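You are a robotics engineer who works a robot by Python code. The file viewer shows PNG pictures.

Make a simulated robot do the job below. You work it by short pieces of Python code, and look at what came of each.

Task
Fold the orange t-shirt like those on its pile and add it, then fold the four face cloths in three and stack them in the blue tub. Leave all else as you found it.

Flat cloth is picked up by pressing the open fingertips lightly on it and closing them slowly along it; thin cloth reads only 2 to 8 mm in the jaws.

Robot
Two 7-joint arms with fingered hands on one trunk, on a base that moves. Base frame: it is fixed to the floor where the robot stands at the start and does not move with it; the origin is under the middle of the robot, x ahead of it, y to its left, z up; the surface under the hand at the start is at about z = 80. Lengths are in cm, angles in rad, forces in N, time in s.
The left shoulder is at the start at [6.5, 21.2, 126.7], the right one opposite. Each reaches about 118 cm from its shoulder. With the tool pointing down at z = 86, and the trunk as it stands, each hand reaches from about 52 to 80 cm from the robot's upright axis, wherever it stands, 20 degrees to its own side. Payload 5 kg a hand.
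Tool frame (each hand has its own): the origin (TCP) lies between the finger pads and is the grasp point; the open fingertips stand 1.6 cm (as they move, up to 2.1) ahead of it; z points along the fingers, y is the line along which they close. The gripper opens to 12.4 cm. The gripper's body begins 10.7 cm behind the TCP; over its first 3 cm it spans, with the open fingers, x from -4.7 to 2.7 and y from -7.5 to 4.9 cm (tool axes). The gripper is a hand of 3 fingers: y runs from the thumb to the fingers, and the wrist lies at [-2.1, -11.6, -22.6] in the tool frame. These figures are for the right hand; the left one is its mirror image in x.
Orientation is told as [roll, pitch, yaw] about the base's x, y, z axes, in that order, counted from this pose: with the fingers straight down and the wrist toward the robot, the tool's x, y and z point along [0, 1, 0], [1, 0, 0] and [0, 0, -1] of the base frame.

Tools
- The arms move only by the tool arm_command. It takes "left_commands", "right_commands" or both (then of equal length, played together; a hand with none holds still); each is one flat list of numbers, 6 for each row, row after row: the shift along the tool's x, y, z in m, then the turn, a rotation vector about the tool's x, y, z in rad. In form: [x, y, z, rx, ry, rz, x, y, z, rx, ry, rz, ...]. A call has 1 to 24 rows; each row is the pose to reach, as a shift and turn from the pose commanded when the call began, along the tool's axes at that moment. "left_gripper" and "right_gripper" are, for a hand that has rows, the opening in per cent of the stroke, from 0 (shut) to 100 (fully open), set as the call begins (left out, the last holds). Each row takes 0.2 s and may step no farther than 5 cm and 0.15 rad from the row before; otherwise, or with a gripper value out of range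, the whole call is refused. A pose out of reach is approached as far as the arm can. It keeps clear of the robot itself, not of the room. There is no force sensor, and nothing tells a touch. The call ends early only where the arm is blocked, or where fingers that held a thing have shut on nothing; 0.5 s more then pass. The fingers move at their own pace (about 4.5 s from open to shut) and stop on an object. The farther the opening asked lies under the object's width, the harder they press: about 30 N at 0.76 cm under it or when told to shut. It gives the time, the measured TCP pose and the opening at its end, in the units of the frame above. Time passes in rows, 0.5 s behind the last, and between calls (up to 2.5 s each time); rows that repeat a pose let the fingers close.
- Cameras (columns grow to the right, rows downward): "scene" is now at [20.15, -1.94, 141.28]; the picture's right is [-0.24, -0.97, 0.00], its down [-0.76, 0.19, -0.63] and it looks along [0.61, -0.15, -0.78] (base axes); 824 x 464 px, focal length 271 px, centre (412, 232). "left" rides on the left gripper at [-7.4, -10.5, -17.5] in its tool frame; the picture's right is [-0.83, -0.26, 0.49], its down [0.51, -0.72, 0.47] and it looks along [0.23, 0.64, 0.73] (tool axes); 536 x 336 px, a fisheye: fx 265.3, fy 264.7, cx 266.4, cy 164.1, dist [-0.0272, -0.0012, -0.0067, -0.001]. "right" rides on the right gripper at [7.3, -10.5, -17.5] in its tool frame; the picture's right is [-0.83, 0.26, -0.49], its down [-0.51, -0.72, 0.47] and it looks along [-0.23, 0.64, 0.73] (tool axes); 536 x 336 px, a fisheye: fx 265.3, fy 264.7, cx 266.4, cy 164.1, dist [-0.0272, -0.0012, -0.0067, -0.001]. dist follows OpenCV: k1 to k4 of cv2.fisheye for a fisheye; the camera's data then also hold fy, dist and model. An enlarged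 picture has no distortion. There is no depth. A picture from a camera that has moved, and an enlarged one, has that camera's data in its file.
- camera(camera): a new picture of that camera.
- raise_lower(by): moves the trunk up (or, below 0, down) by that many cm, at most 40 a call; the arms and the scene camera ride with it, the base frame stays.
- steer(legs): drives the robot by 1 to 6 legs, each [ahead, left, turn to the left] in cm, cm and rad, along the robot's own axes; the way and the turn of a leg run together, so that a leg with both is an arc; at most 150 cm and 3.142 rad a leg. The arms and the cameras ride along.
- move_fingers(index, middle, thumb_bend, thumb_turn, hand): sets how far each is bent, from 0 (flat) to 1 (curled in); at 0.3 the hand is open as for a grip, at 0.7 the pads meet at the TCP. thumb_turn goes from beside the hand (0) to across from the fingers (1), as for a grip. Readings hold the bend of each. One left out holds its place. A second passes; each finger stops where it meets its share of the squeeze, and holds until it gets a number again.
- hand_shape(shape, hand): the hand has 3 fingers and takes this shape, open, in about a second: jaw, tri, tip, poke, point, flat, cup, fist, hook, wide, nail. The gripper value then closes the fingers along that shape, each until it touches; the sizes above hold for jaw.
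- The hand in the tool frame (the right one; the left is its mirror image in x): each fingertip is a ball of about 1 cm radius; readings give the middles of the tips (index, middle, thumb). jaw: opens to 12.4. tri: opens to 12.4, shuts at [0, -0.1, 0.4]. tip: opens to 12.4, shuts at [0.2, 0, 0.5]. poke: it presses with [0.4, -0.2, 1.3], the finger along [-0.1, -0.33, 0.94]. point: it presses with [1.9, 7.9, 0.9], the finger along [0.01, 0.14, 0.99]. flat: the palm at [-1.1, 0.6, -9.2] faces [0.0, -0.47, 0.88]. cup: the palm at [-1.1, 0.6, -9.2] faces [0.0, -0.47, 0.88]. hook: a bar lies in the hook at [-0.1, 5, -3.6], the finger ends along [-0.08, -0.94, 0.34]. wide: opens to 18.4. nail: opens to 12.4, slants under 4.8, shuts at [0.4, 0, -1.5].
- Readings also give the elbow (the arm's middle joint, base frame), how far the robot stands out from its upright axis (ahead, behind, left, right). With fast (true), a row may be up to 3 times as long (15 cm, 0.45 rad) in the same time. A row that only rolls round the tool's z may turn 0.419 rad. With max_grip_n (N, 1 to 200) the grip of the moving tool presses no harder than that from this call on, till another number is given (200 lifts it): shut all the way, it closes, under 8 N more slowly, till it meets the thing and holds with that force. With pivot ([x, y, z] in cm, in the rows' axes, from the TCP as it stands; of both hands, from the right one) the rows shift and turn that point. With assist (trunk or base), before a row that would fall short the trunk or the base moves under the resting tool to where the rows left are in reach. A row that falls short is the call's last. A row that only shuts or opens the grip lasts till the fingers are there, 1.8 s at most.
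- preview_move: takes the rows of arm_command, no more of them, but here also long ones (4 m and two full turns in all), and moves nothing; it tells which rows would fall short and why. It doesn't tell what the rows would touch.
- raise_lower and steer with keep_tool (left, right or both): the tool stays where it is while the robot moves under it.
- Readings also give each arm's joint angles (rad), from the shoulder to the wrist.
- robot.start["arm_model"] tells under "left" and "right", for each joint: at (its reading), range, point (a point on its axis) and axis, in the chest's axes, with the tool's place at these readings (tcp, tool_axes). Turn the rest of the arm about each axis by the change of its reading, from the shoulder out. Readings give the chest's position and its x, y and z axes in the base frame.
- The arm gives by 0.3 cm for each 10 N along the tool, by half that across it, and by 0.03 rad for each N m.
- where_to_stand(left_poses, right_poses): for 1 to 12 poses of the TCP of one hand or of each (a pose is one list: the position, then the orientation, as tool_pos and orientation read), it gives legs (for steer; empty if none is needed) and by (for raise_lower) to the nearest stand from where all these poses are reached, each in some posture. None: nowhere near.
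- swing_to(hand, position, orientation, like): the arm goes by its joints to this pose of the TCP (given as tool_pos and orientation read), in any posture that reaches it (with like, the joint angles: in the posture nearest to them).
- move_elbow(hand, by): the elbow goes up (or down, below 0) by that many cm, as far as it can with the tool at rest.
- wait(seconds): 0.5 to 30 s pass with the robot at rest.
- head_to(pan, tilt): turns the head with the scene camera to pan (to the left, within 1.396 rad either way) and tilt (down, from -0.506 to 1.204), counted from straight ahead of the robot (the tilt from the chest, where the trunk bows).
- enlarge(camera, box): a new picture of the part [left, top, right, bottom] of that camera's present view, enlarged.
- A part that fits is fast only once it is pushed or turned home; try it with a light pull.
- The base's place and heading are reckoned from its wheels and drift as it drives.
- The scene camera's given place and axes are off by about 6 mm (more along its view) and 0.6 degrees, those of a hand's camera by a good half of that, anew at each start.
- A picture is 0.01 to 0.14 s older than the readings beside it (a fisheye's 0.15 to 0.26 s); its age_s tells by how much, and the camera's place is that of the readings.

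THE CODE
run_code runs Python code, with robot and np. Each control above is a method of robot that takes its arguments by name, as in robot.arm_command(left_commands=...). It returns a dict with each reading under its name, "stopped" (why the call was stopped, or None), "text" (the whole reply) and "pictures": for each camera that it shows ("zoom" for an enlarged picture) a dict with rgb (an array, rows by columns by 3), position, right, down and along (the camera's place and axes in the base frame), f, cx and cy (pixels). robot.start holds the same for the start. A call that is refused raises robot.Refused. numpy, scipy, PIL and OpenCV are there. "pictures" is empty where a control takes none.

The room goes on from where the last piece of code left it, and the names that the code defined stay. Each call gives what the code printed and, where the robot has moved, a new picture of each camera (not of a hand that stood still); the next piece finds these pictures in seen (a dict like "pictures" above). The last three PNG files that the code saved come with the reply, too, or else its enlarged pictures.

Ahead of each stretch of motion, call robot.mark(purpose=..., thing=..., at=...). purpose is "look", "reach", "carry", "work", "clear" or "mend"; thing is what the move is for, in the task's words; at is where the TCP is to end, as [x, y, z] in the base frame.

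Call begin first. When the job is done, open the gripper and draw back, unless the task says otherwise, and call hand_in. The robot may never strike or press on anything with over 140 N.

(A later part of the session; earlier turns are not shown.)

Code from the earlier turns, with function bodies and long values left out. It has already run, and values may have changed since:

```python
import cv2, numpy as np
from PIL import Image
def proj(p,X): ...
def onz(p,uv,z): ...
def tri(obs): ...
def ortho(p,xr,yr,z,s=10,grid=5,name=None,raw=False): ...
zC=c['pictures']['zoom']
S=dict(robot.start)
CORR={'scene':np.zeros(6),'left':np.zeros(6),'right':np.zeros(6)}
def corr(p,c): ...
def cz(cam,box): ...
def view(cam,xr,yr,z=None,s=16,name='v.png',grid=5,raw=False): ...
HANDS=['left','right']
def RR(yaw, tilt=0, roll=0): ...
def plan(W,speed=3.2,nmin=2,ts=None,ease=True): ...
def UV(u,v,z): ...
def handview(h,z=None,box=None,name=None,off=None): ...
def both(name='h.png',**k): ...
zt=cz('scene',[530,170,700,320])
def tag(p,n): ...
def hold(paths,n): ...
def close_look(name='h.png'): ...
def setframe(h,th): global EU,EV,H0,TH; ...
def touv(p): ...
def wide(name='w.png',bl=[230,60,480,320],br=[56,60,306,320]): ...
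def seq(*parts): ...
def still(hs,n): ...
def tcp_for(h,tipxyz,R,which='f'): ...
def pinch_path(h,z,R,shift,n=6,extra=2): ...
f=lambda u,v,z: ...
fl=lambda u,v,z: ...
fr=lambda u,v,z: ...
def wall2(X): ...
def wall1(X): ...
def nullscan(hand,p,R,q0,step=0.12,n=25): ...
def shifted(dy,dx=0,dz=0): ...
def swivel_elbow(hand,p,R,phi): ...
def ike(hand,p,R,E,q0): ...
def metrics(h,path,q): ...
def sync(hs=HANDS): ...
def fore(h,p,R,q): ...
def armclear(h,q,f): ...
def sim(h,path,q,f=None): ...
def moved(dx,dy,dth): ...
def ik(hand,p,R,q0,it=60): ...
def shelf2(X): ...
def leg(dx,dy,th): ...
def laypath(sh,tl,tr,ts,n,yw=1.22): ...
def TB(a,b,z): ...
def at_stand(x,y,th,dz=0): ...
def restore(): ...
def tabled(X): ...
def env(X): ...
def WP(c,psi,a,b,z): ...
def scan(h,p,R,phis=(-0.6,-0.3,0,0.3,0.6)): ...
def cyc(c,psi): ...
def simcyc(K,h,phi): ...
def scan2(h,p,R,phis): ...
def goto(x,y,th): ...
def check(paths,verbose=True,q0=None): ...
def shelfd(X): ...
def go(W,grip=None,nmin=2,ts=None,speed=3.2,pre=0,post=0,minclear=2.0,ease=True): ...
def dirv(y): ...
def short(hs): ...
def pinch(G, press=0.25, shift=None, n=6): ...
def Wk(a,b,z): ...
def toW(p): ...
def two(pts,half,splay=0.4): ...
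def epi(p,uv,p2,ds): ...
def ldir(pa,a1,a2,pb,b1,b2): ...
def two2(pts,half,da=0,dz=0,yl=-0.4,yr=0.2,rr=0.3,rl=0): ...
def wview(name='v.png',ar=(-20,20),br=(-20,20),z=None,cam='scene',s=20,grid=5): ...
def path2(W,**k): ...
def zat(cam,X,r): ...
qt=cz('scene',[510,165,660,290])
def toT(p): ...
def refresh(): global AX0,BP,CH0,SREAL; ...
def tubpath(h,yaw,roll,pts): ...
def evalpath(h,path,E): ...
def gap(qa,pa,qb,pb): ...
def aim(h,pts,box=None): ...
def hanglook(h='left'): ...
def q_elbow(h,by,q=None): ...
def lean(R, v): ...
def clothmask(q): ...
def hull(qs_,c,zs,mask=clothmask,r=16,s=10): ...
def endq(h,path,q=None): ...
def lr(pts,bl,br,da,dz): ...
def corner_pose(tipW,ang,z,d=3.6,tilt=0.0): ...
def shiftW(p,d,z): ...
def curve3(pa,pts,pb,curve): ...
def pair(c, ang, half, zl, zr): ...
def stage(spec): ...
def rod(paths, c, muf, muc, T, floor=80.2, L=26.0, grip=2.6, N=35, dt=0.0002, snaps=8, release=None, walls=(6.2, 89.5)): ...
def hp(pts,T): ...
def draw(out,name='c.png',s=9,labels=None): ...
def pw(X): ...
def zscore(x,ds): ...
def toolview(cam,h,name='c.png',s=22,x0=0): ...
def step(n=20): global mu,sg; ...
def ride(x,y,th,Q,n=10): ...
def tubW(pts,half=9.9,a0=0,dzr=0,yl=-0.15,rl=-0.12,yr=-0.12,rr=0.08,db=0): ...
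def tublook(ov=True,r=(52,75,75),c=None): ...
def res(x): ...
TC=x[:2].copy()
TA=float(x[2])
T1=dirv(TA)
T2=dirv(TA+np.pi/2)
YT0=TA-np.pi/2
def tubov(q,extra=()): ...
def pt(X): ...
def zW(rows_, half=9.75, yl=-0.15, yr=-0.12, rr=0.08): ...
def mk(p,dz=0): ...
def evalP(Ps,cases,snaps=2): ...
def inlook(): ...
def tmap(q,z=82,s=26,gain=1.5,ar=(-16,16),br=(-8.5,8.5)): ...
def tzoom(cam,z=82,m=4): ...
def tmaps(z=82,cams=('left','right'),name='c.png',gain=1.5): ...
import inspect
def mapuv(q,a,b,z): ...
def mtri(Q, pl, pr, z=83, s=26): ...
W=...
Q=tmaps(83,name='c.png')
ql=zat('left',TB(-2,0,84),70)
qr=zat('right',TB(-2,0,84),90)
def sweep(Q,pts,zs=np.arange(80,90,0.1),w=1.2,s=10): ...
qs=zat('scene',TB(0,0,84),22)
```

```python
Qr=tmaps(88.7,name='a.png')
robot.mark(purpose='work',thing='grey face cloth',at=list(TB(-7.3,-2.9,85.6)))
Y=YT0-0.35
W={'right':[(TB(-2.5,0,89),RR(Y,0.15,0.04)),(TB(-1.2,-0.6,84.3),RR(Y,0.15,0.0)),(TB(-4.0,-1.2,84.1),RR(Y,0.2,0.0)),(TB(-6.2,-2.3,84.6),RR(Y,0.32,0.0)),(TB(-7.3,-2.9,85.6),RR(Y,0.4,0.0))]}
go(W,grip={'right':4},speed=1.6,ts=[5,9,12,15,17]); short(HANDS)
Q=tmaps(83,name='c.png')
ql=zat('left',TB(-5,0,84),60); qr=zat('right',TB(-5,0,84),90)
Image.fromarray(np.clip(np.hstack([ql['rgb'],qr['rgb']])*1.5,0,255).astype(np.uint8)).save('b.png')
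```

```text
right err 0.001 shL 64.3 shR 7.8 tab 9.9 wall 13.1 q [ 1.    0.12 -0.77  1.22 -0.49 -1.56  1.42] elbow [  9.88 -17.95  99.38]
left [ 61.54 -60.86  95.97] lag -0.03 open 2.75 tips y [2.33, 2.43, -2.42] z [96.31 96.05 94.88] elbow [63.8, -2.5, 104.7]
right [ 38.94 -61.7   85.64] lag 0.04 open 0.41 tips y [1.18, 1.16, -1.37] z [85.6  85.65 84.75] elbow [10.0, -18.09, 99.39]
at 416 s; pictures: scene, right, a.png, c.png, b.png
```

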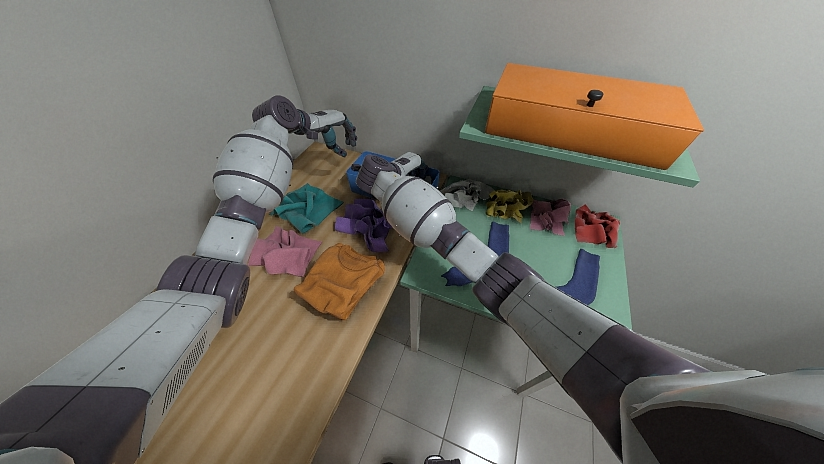

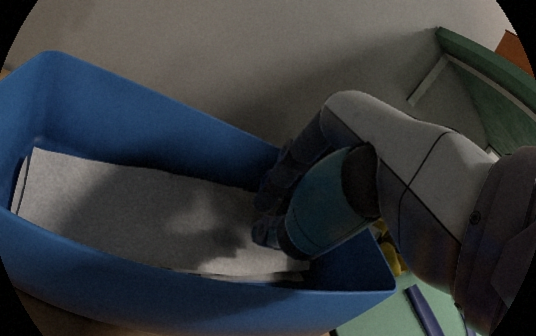

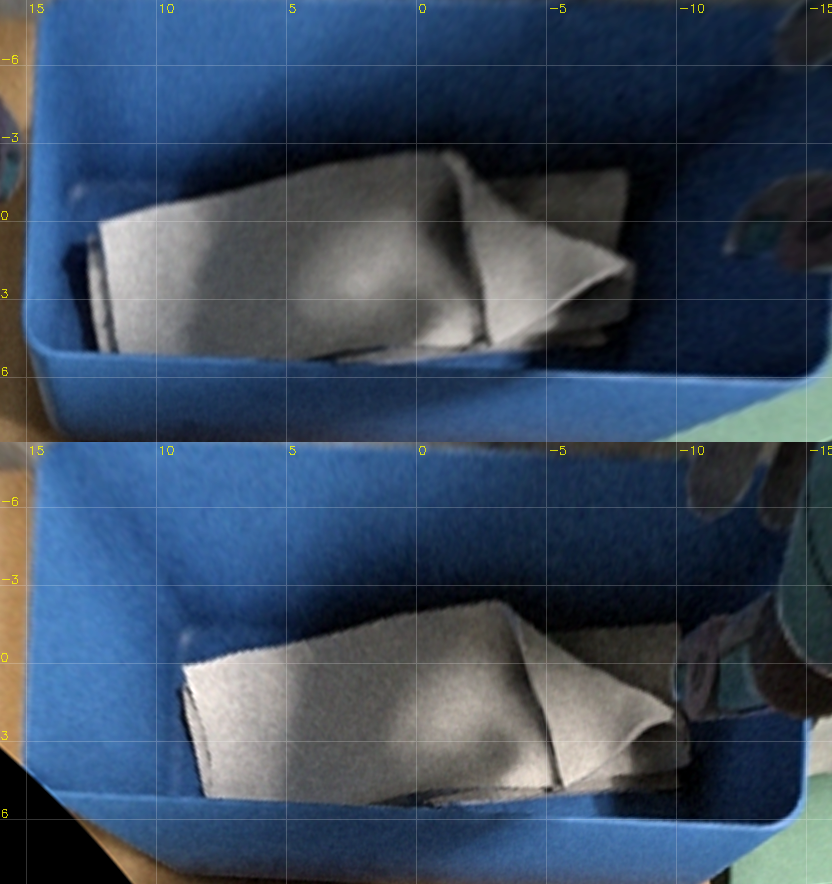

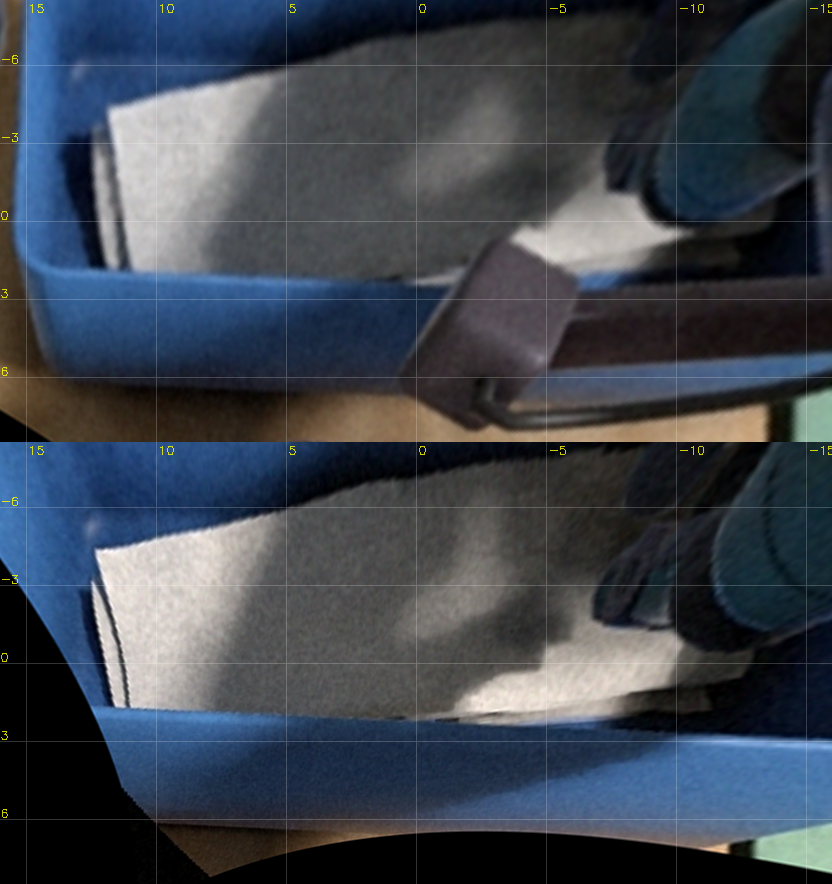

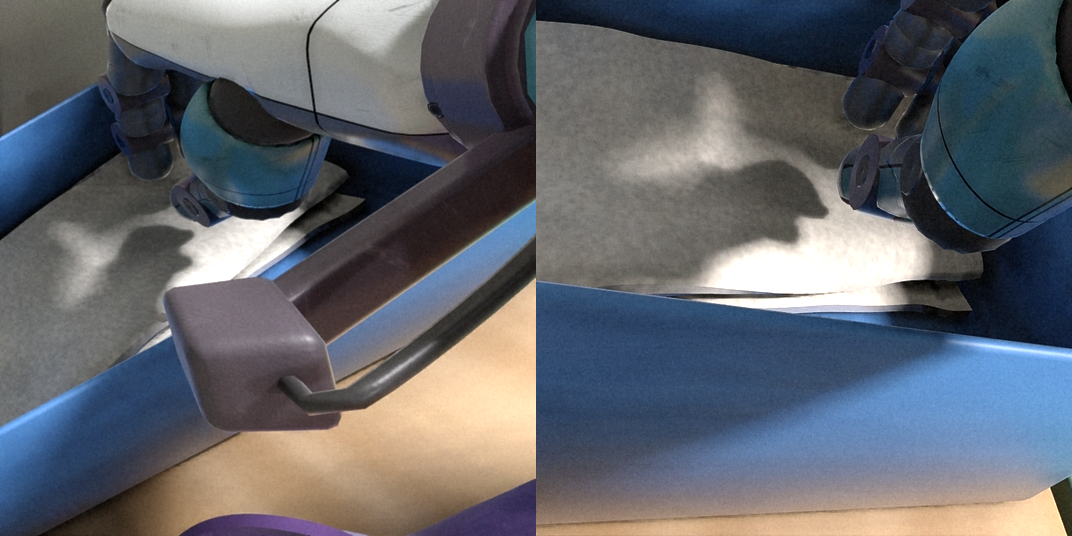

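```python
def rimmap(cam,z=88.7,s=22,ar=(-19,19),br=(-11,11)):
    p=corr(robot.camera(camera=cam)['pictures'][cam],CORR[cam]); uv=proj(p,np.array([TB(a,b,z) for a in(-16,0,16) for b in(-9,8)])); H,W_=p['rgb'].shape[:2]
    box=[max(1,uv[:,0].min()-3),max(1,uv[:,1].min()-3),min(W_-1,uv[:,0].max()+3),min(H-1,uv[:,1].max()+3)]
    q=cz(cam,box) if cam=='scene' else p
    return tmap(q,z,s=s,ar=ar,br=br,gain=1.8)
Image.fromarray(np.vstack([rimmap(c) for c in ('left','right','scene')])).save('a.png')
# older pictures of this context for comparison
Image.fromarray(np.vstack([tmap(q,88.7,s=22,ar=(-19,19),br=(-11,11),gain=1.8) for q in Qr])).save('b.png')
```

```text
at 416 s; pictures: a.png, b.png
```

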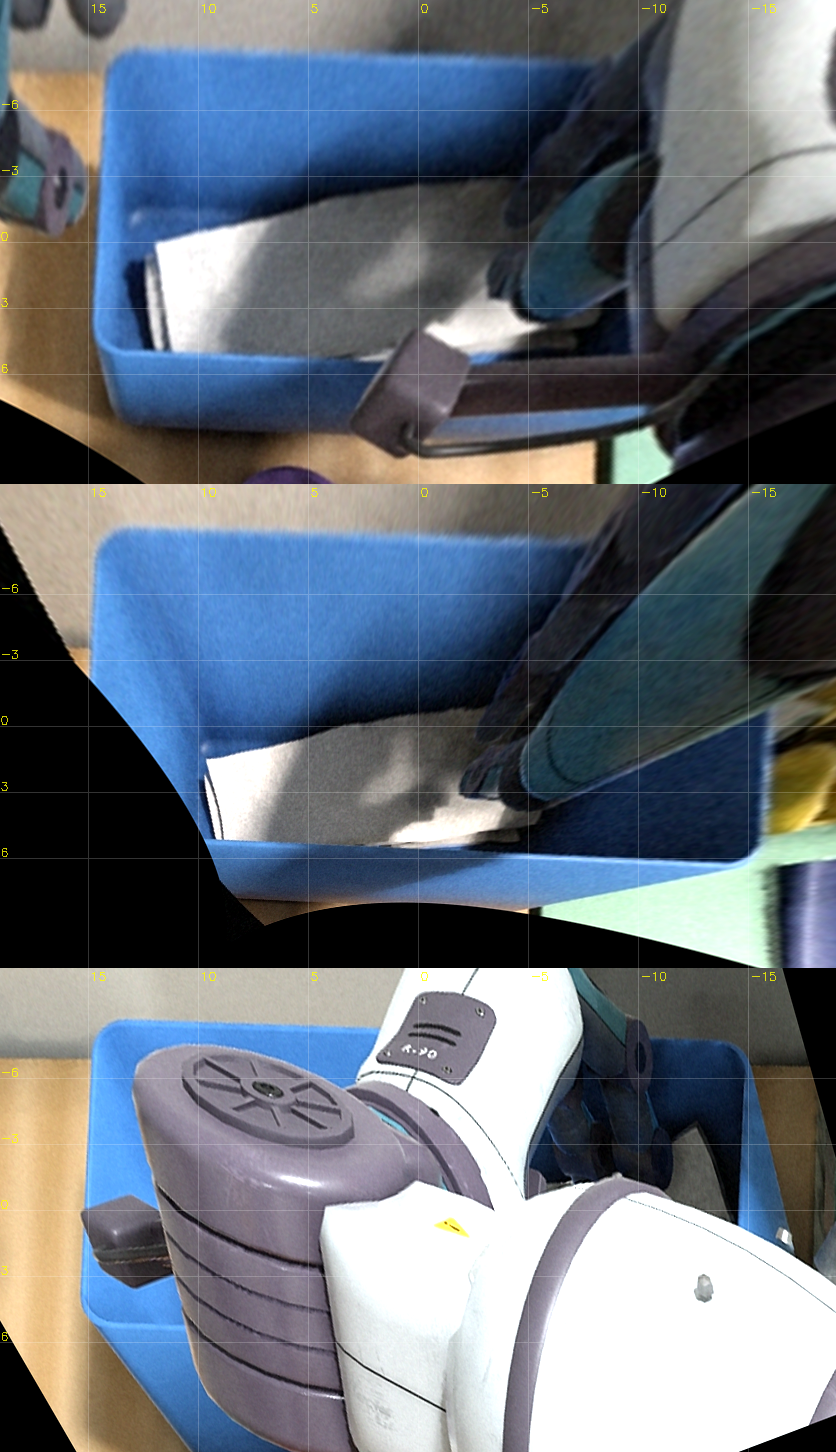

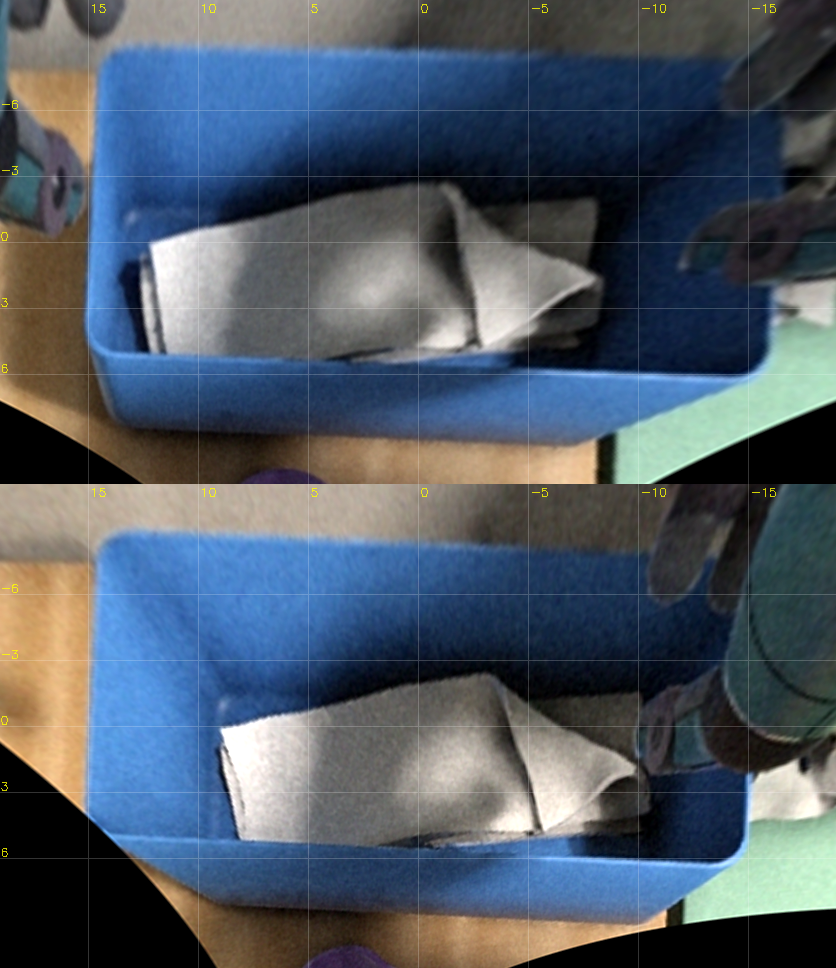

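```python
cands=[]
for k,v in list(globals().items()):
    if isinstance(v,dict) and 'rgb' in v and 'position' in v:
        try:
            uv=proj(v,np.array([TB(a,b,88.7) for a in(-14,14) for b in(-7,7)])); H,W_=v['rgb'].shape[:2]
            if (uv>0).all() and (uv[:,0]<W_).all() and (uv[:,1]<H).all(): cands.append((k,np.round(v['position'],0),round(v['f'])))
        except Exception as e: pass
print(cands)
p0=corr(robot.start['pictures']['scene'],CORR['scene'])
pn=corr(robot.camera(camera='scene')['pictures']['scene'],CORR['scene'])
Image.fromarray(np.vstack([np.hstack([tmap(p,z,s=11,ar=(-25,25),br=(-14,30),gain=1.3) for z in (88.7,79.85)]) for p in (p0,pn)])).save('a.png')
```

```text
[('zC', array([ 20.,  -2., 141.]), 662), ('zt', array([ 19.,  -2., 142.]), 839), ('ps', array([ 19.,  -2., 142.]), 271), ('pn', array([ 17.,  25., 142.]), 271), ('qt', array([ 21.,   9., 150.]), 1007), ('pq', array([ 24.,  11., 149.]), 271)]
at 416 s; pictures: a.png
```

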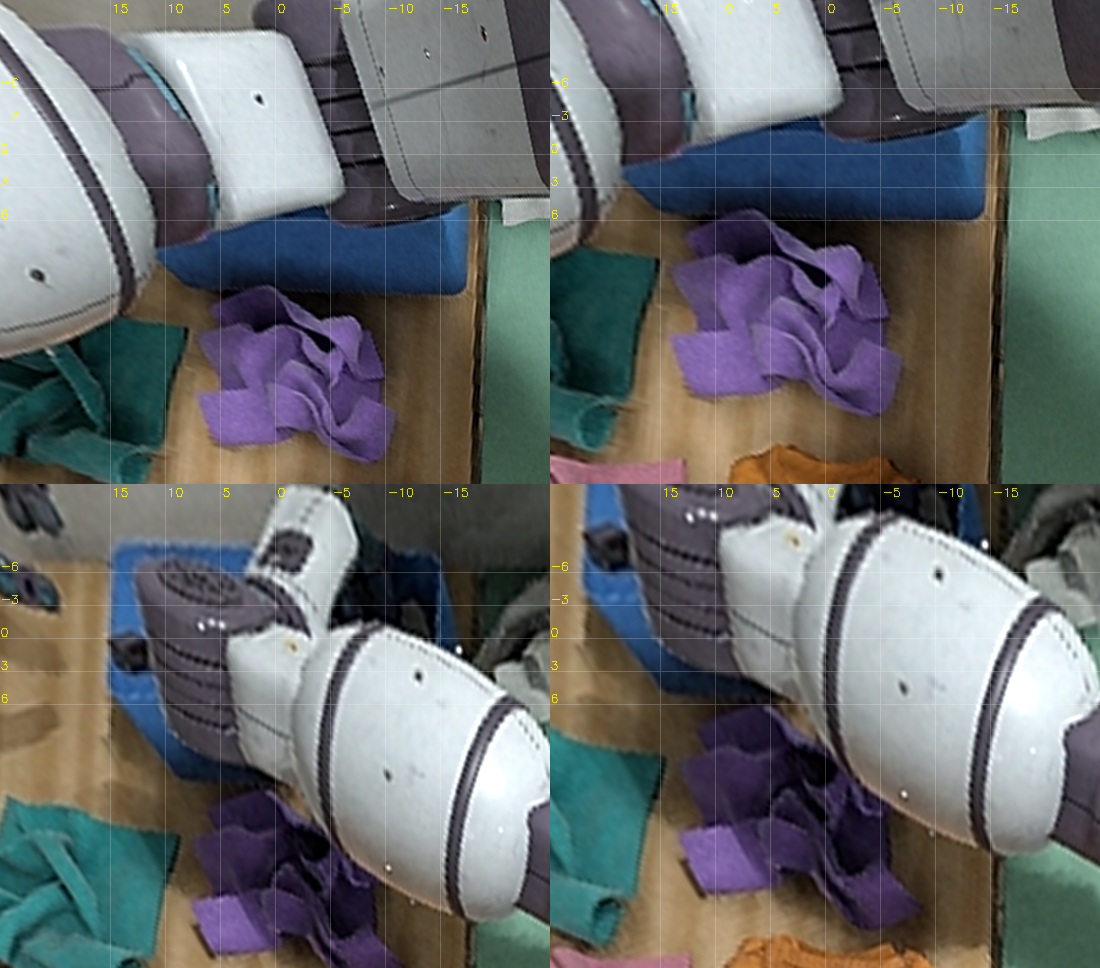

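```python
Image.fromarray(np.vstack([np.hstack([tmap(p,z,s=13,ar=(-20,20),br=(-11,13),gain=1.3) for z in (88.7,79.85)]) for p in (zC,zt,qt)])).save('a.png')
```

```text
at 416 s; pictures: a.png
```

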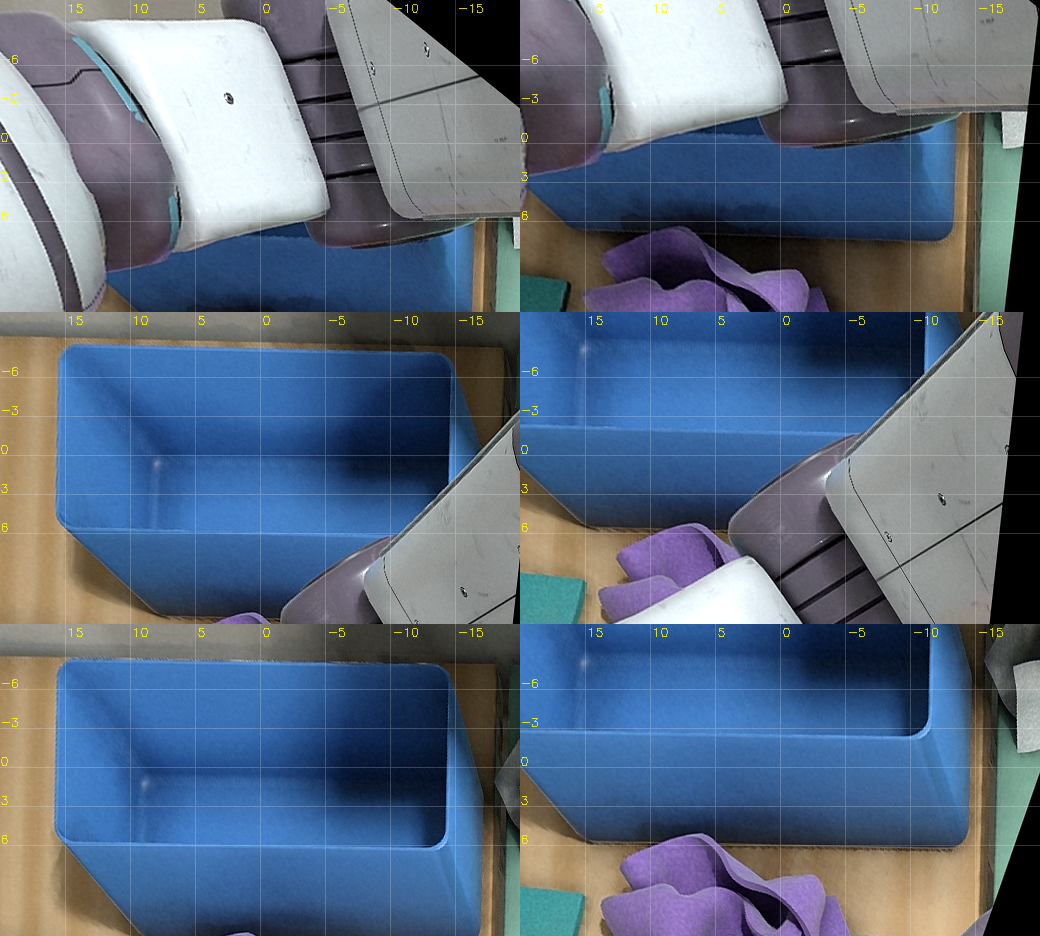

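```python
robot.mark(purpose='work',thing='grey face cloth',at=list(TB(-8,-0.7,83.3)))
Y=YT0-0.2
W={'right':[(TB(-7.8,-3.1,83.35),RR(Y,0.22,0.0)),(TB(-7.9,-0.7,83.2),RR(Y,0.0,0.0)),(TB(-8.2,-0.9,87),RR(Y,0.05,0.02)),(TB(-10,0,95),RR(YT0-0.15,0.25,0.06))]}
go(W,speed=1.5,ts=[3,7,9.5,13]); short(HANDS)
TC_old,TA_old=TC.copy(),TA
TC=TC-1.35*T2; TA=TA-0.038; T1=dirv(TA); T2=dirv(TA+np.pi/2); YT0=TA-np.pi/2
print(TC,TA)
Q=tmaps(83,name='c.png')
Image.fromarray(np.vstack([rimmap(c) for c in ('left','right')])).save('a.png')
```

```text
right err 0.000 shL 67.0 shR 5.3 tab 10.5 wall 11.5 q [ 0.97  0.26 -0.66  1.59 -0.21 -1.6   1.15] elbow [  2.7  -18.82  99.2 ]
left [ 61.5  -60.86  96.01] lag 0.01 open 2.75 tips y [2.33, 2.43, -2.42] z [96.35 96.09 94.92] elbow [63.8, -2.5, 104.7]
right [ 36.54 -58.47  95.02] lag 0.02 open 0.23 tips y [1.18, 1.16, -1.33] z [94.83 94.76 94.34] elbow [2.7, -18.89, 99.2]
[ 46.27 -61.18] -0.17065238297691832
at 418 s; pictures: scene, right, c.png, a.png
```

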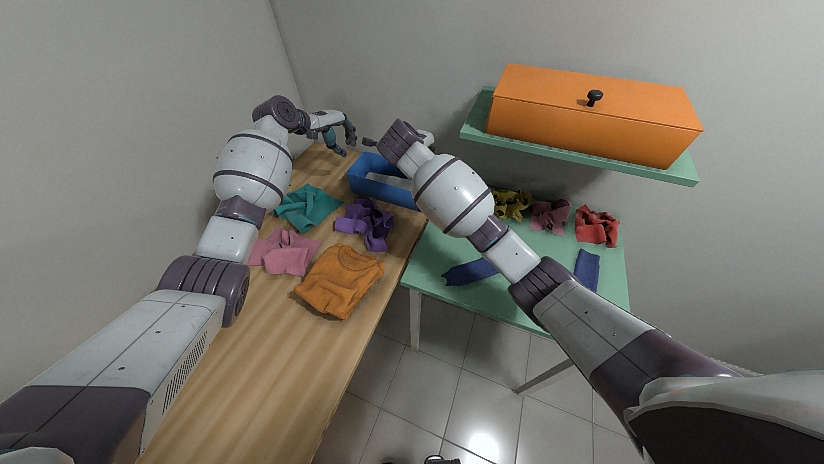

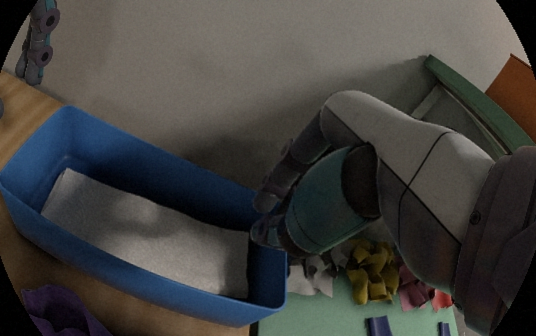

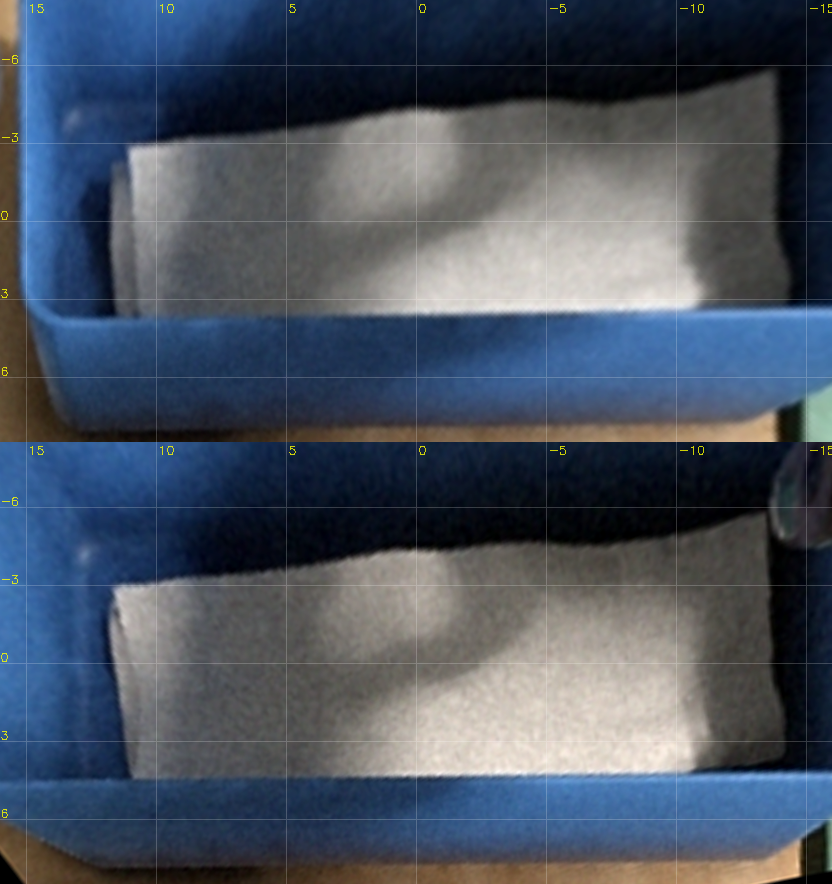

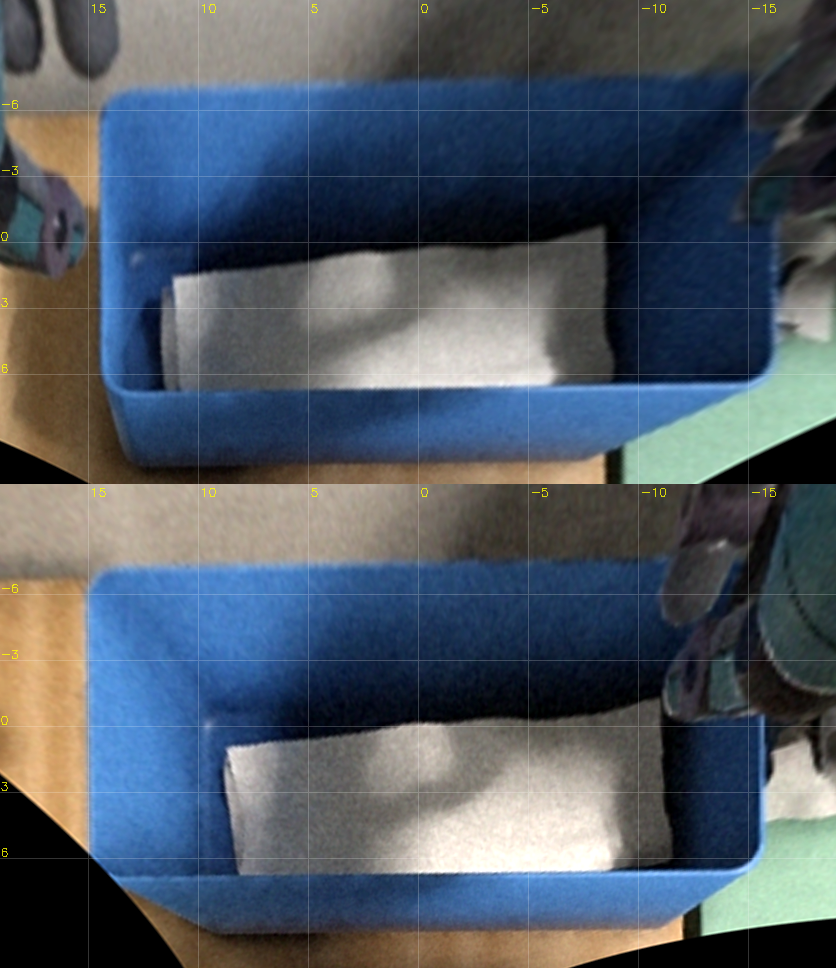

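```python
TC=TC-0.4*T1-0.3*T2; TA=TA+0.012; T1=dirv(TA); T2=dirv(TA+np.pi/2); YT0=TA-np.pi/2
def bright(q,g=1.0,gam=0.75): return (np.clip(q['rgb']/255.*g,0,1)**gam*255).astype(np.uint8)
qpu=zat('scene',np.array([51,-43,82]),45); qte=zat('scene',np.array([73,-44,82]),45); qpi=zat('scene',np.array([71,-28,82]),45)
for q,n in((qpu,'a.png'),(qte,'b.png'),(qpi,'c.png')): Image.fromarray(cv2.resize(bright(q,1.2),None,fx=1.5,fy=1.5,interpolation=cv2.INTER_CUBIC)).save(n)
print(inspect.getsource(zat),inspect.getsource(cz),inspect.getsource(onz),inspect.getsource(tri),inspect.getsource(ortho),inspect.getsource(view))
```

```text
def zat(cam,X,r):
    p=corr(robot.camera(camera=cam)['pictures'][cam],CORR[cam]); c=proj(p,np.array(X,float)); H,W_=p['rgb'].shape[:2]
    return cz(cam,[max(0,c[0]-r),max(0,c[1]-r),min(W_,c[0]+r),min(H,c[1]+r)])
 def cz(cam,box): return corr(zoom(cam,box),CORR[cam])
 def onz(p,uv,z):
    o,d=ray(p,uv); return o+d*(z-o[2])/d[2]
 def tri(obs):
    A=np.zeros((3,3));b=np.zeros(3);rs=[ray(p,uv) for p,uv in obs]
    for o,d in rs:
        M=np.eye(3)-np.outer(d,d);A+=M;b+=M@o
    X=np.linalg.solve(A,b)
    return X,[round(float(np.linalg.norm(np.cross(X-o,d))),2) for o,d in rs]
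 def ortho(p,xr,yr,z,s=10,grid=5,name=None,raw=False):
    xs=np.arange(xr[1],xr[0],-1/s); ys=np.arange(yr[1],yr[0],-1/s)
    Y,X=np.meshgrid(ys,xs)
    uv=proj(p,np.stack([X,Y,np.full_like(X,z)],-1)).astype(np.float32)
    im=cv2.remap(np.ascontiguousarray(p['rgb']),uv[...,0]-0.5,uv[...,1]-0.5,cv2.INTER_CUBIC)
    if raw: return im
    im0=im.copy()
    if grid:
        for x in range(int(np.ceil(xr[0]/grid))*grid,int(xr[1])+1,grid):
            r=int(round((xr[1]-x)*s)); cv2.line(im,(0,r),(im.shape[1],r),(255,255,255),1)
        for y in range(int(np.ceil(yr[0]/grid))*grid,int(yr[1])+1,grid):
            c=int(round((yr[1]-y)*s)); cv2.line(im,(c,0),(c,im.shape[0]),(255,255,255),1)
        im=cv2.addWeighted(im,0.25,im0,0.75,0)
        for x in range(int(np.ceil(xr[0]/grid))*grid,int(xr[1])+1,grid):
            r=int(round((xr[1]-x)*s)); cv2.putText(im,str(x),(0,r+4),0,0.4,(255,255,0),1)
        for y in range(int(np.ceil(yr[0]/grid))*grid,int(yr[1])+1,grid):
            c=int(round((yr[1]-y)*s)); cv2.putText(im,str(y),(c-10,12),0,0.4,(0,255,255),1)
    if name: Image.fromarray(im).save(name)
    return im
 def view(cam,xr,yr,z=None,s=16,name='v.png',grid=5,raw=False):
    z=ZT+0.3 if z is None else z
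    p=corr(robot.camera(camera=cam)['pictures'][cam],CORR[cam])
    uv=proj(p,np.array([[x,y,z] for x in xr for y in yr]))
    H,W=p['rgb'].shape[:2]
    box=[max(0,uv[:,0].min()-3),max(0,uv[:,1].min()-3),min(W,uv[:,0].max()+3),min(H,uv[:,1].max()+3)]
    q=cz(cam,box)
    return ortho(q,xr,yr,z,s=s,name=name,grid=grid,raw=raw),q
at 418 s; pictures: a.png, b.png, c.png
```

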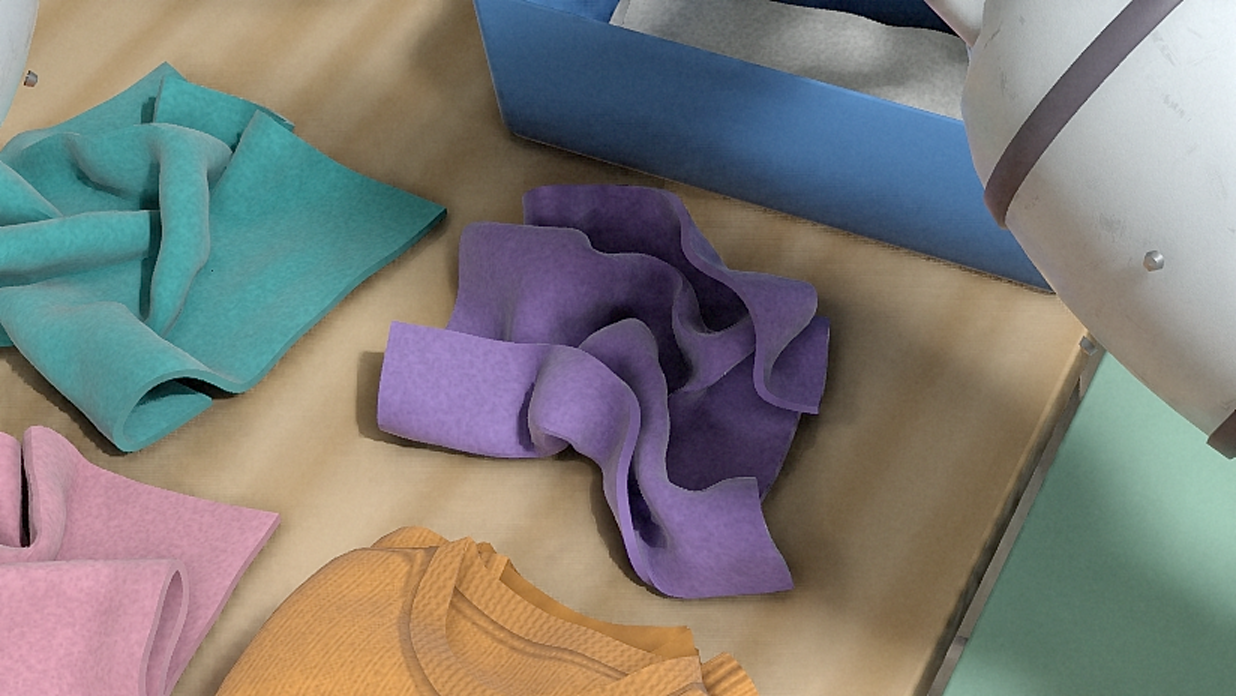

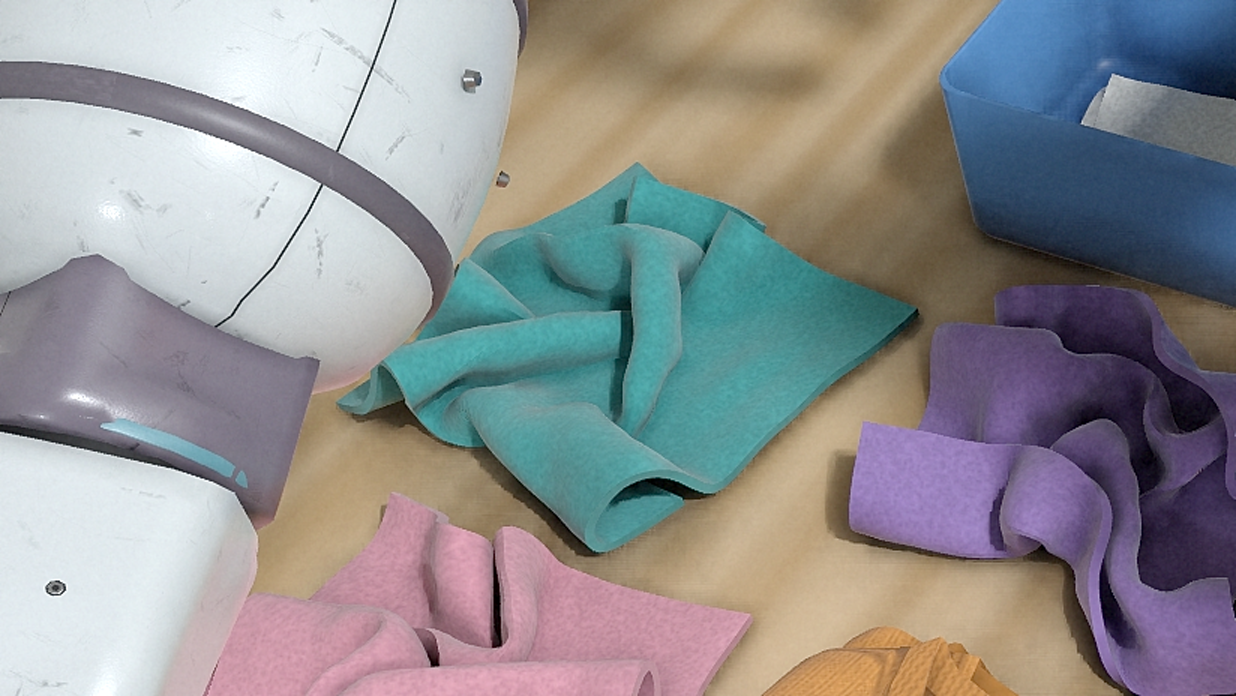

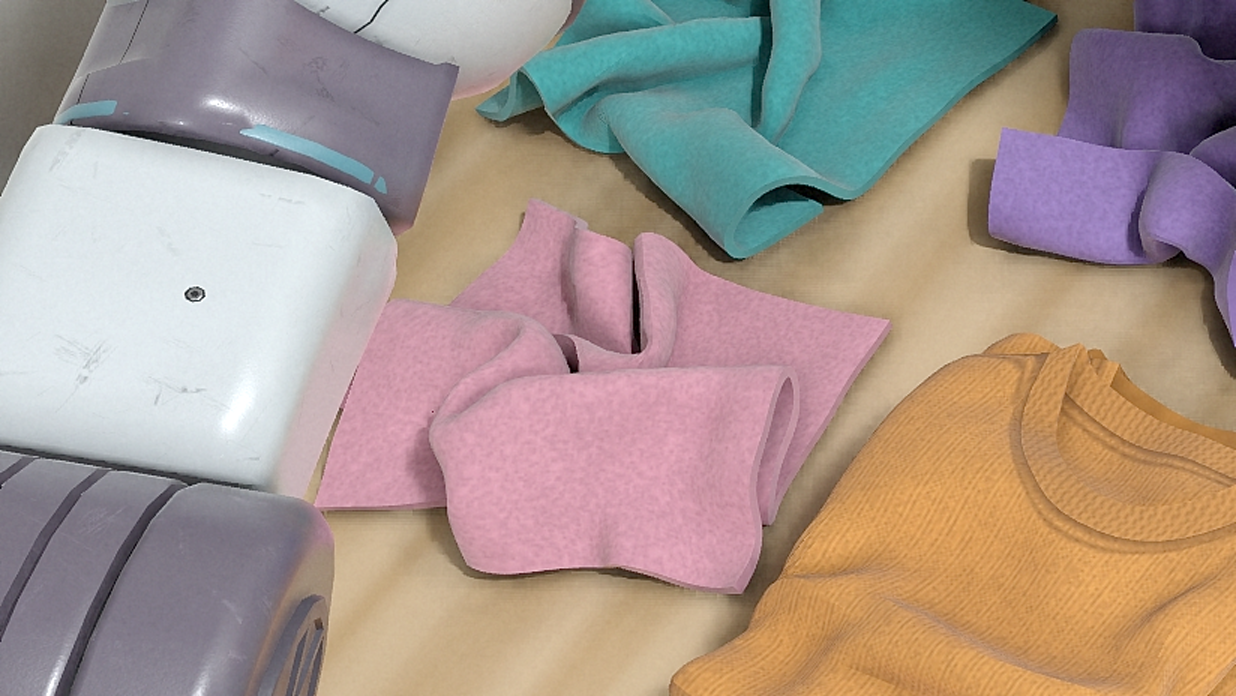

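```python
def tabmap(q,c,z=80.4,r=17,s=22,ang=-np.pi/2,g=1.3,pts=()):
    # top view, picture up = direction ang; labels are base x (columns) and y (rows) for ang=-pi/2
    u=dirv(ang); v=dirv(ang-np.pi/2); t=np.arange(-r,r,1/s); A,B=np.meshgrid(t,t)
    X=np.concatenate([np.array(c)[:2]+A[...,None]*v-B[...,None]*u,np.full(A.shape+(1,),z)],-1); uv=proj(q,X).astype(np.float32)
    im=cv2.remap(bright(q,g),uv[...,0]-.5,uv[...,1]-.5,cv2.INTER_CUBIC); im0=im.copy()
    for x in range(int(np.ceil((c[0]-r)/5))*5,int(c[0]+r)+1,5): k=int((c[0]+r-x)*s); cv2.line(im,(k,0),(k,im.shape[0]),(255,255,255),1); cv2.putText(im0,str(x),(k+2,12),0,0.45,(255,255,0),1)
    for y in range(int(np.ceil((c[1]-r)/5))*5,int(c[1]+r)+1,5): k=int((y-c[1]+r)*s); cv2.line(im,(0,k),(im.shape[1],k),(255,255,255),1); cv2.putText(im0,str(y),(0,k-2),0,0.45,(255,255,0),1)
    im=cv2.addWeighted(im,0.2,im0,0.8,0)
    for p in pts: cv2.circle(im,(int((c[0]+r-p[0])*s),int((p[1]-c[1]+r)*s)),s,(255,0,0),1)
    return im
Image.fromarray(tabmap(qte,(73,-44),s=26)).save('a.png'); Image.fromarray(tabmap(qpi,(71,-28),s=26)).save('b.png')
q=zat('scene',np.array([77,-51,81]),16); Image.fromarray(bright(q,1.3)).save('c.png')
print(onz(qte,np.array([638,163])/1.5,80.3),onz(qte,np.array([917,312])/1.5,80.3))
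```

```text
[ 79.18 -57.12  80.3 ] [ 62.13 -50.63  80.3 ]
at 418 s; pictures: a.png, b.png, c.png
```

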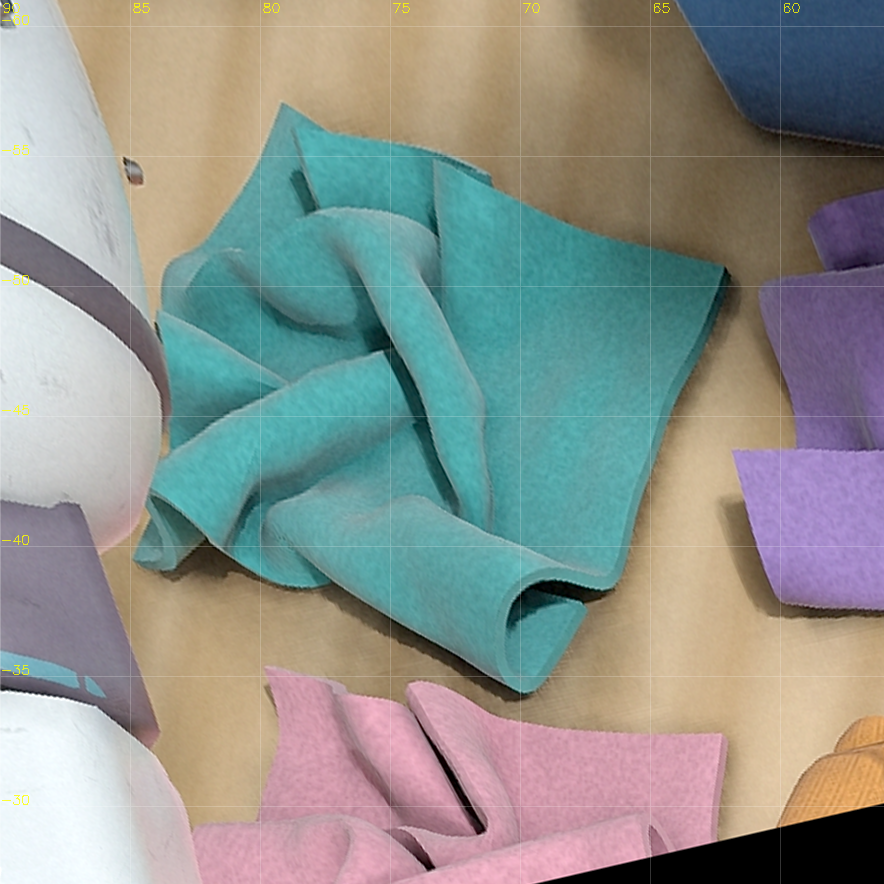

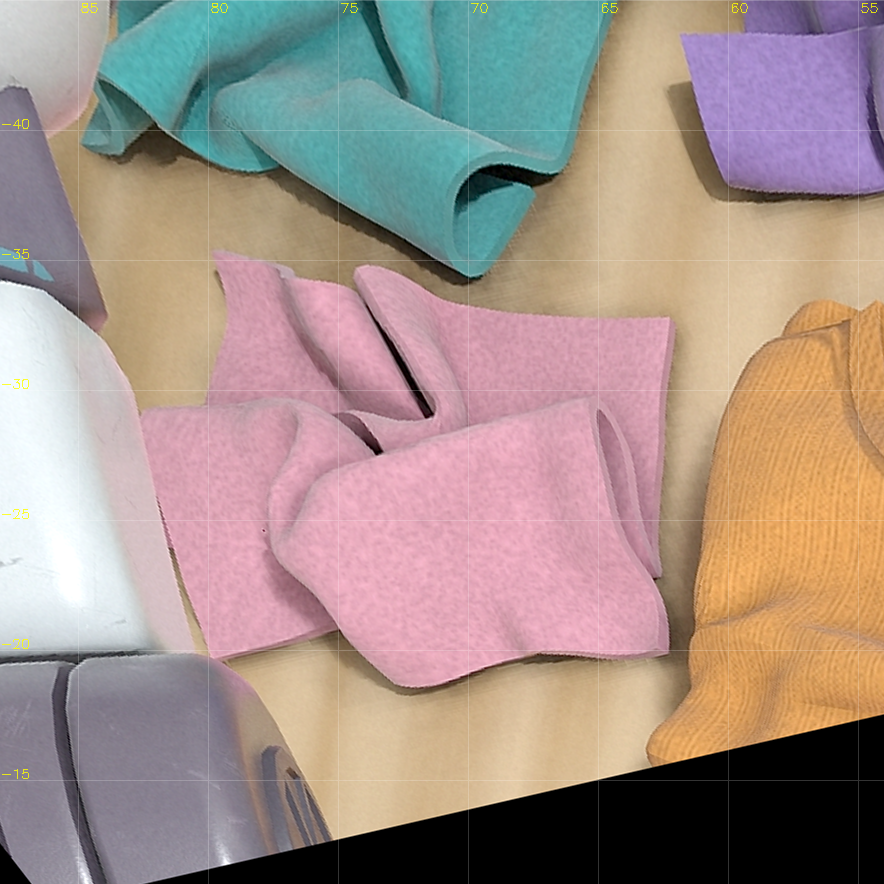

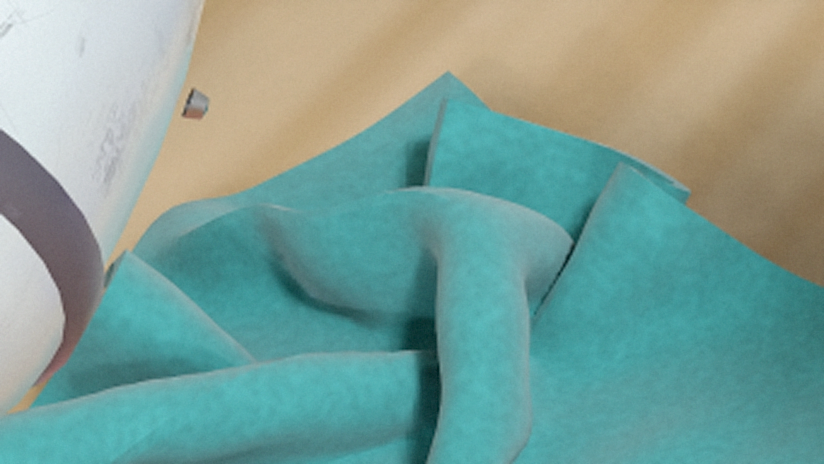

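```python
Image.fromarray(tabmap(qpu,(50,-43),s=26,g=1.6)).save('a.png')
Image.fromarray(np.hstack([tabmap(q,(50,-43),s=18,g=1.5) for q in (zC,qt)])).save('b.png')
ql=corr(robot.camera(camera='left')['pictures']['left'],CORR['left']); qr=corr(robot.camera(camera='right')['pictures']['right'],CORR['right'])
Image.fromarray(np.hstack([tabmap(q,(50,-43),s=18,g=2.2) for q in (ql,qr)])).save('c.png')
```

```text
at 418 s; pictures: a.png, b.png, c.png
```

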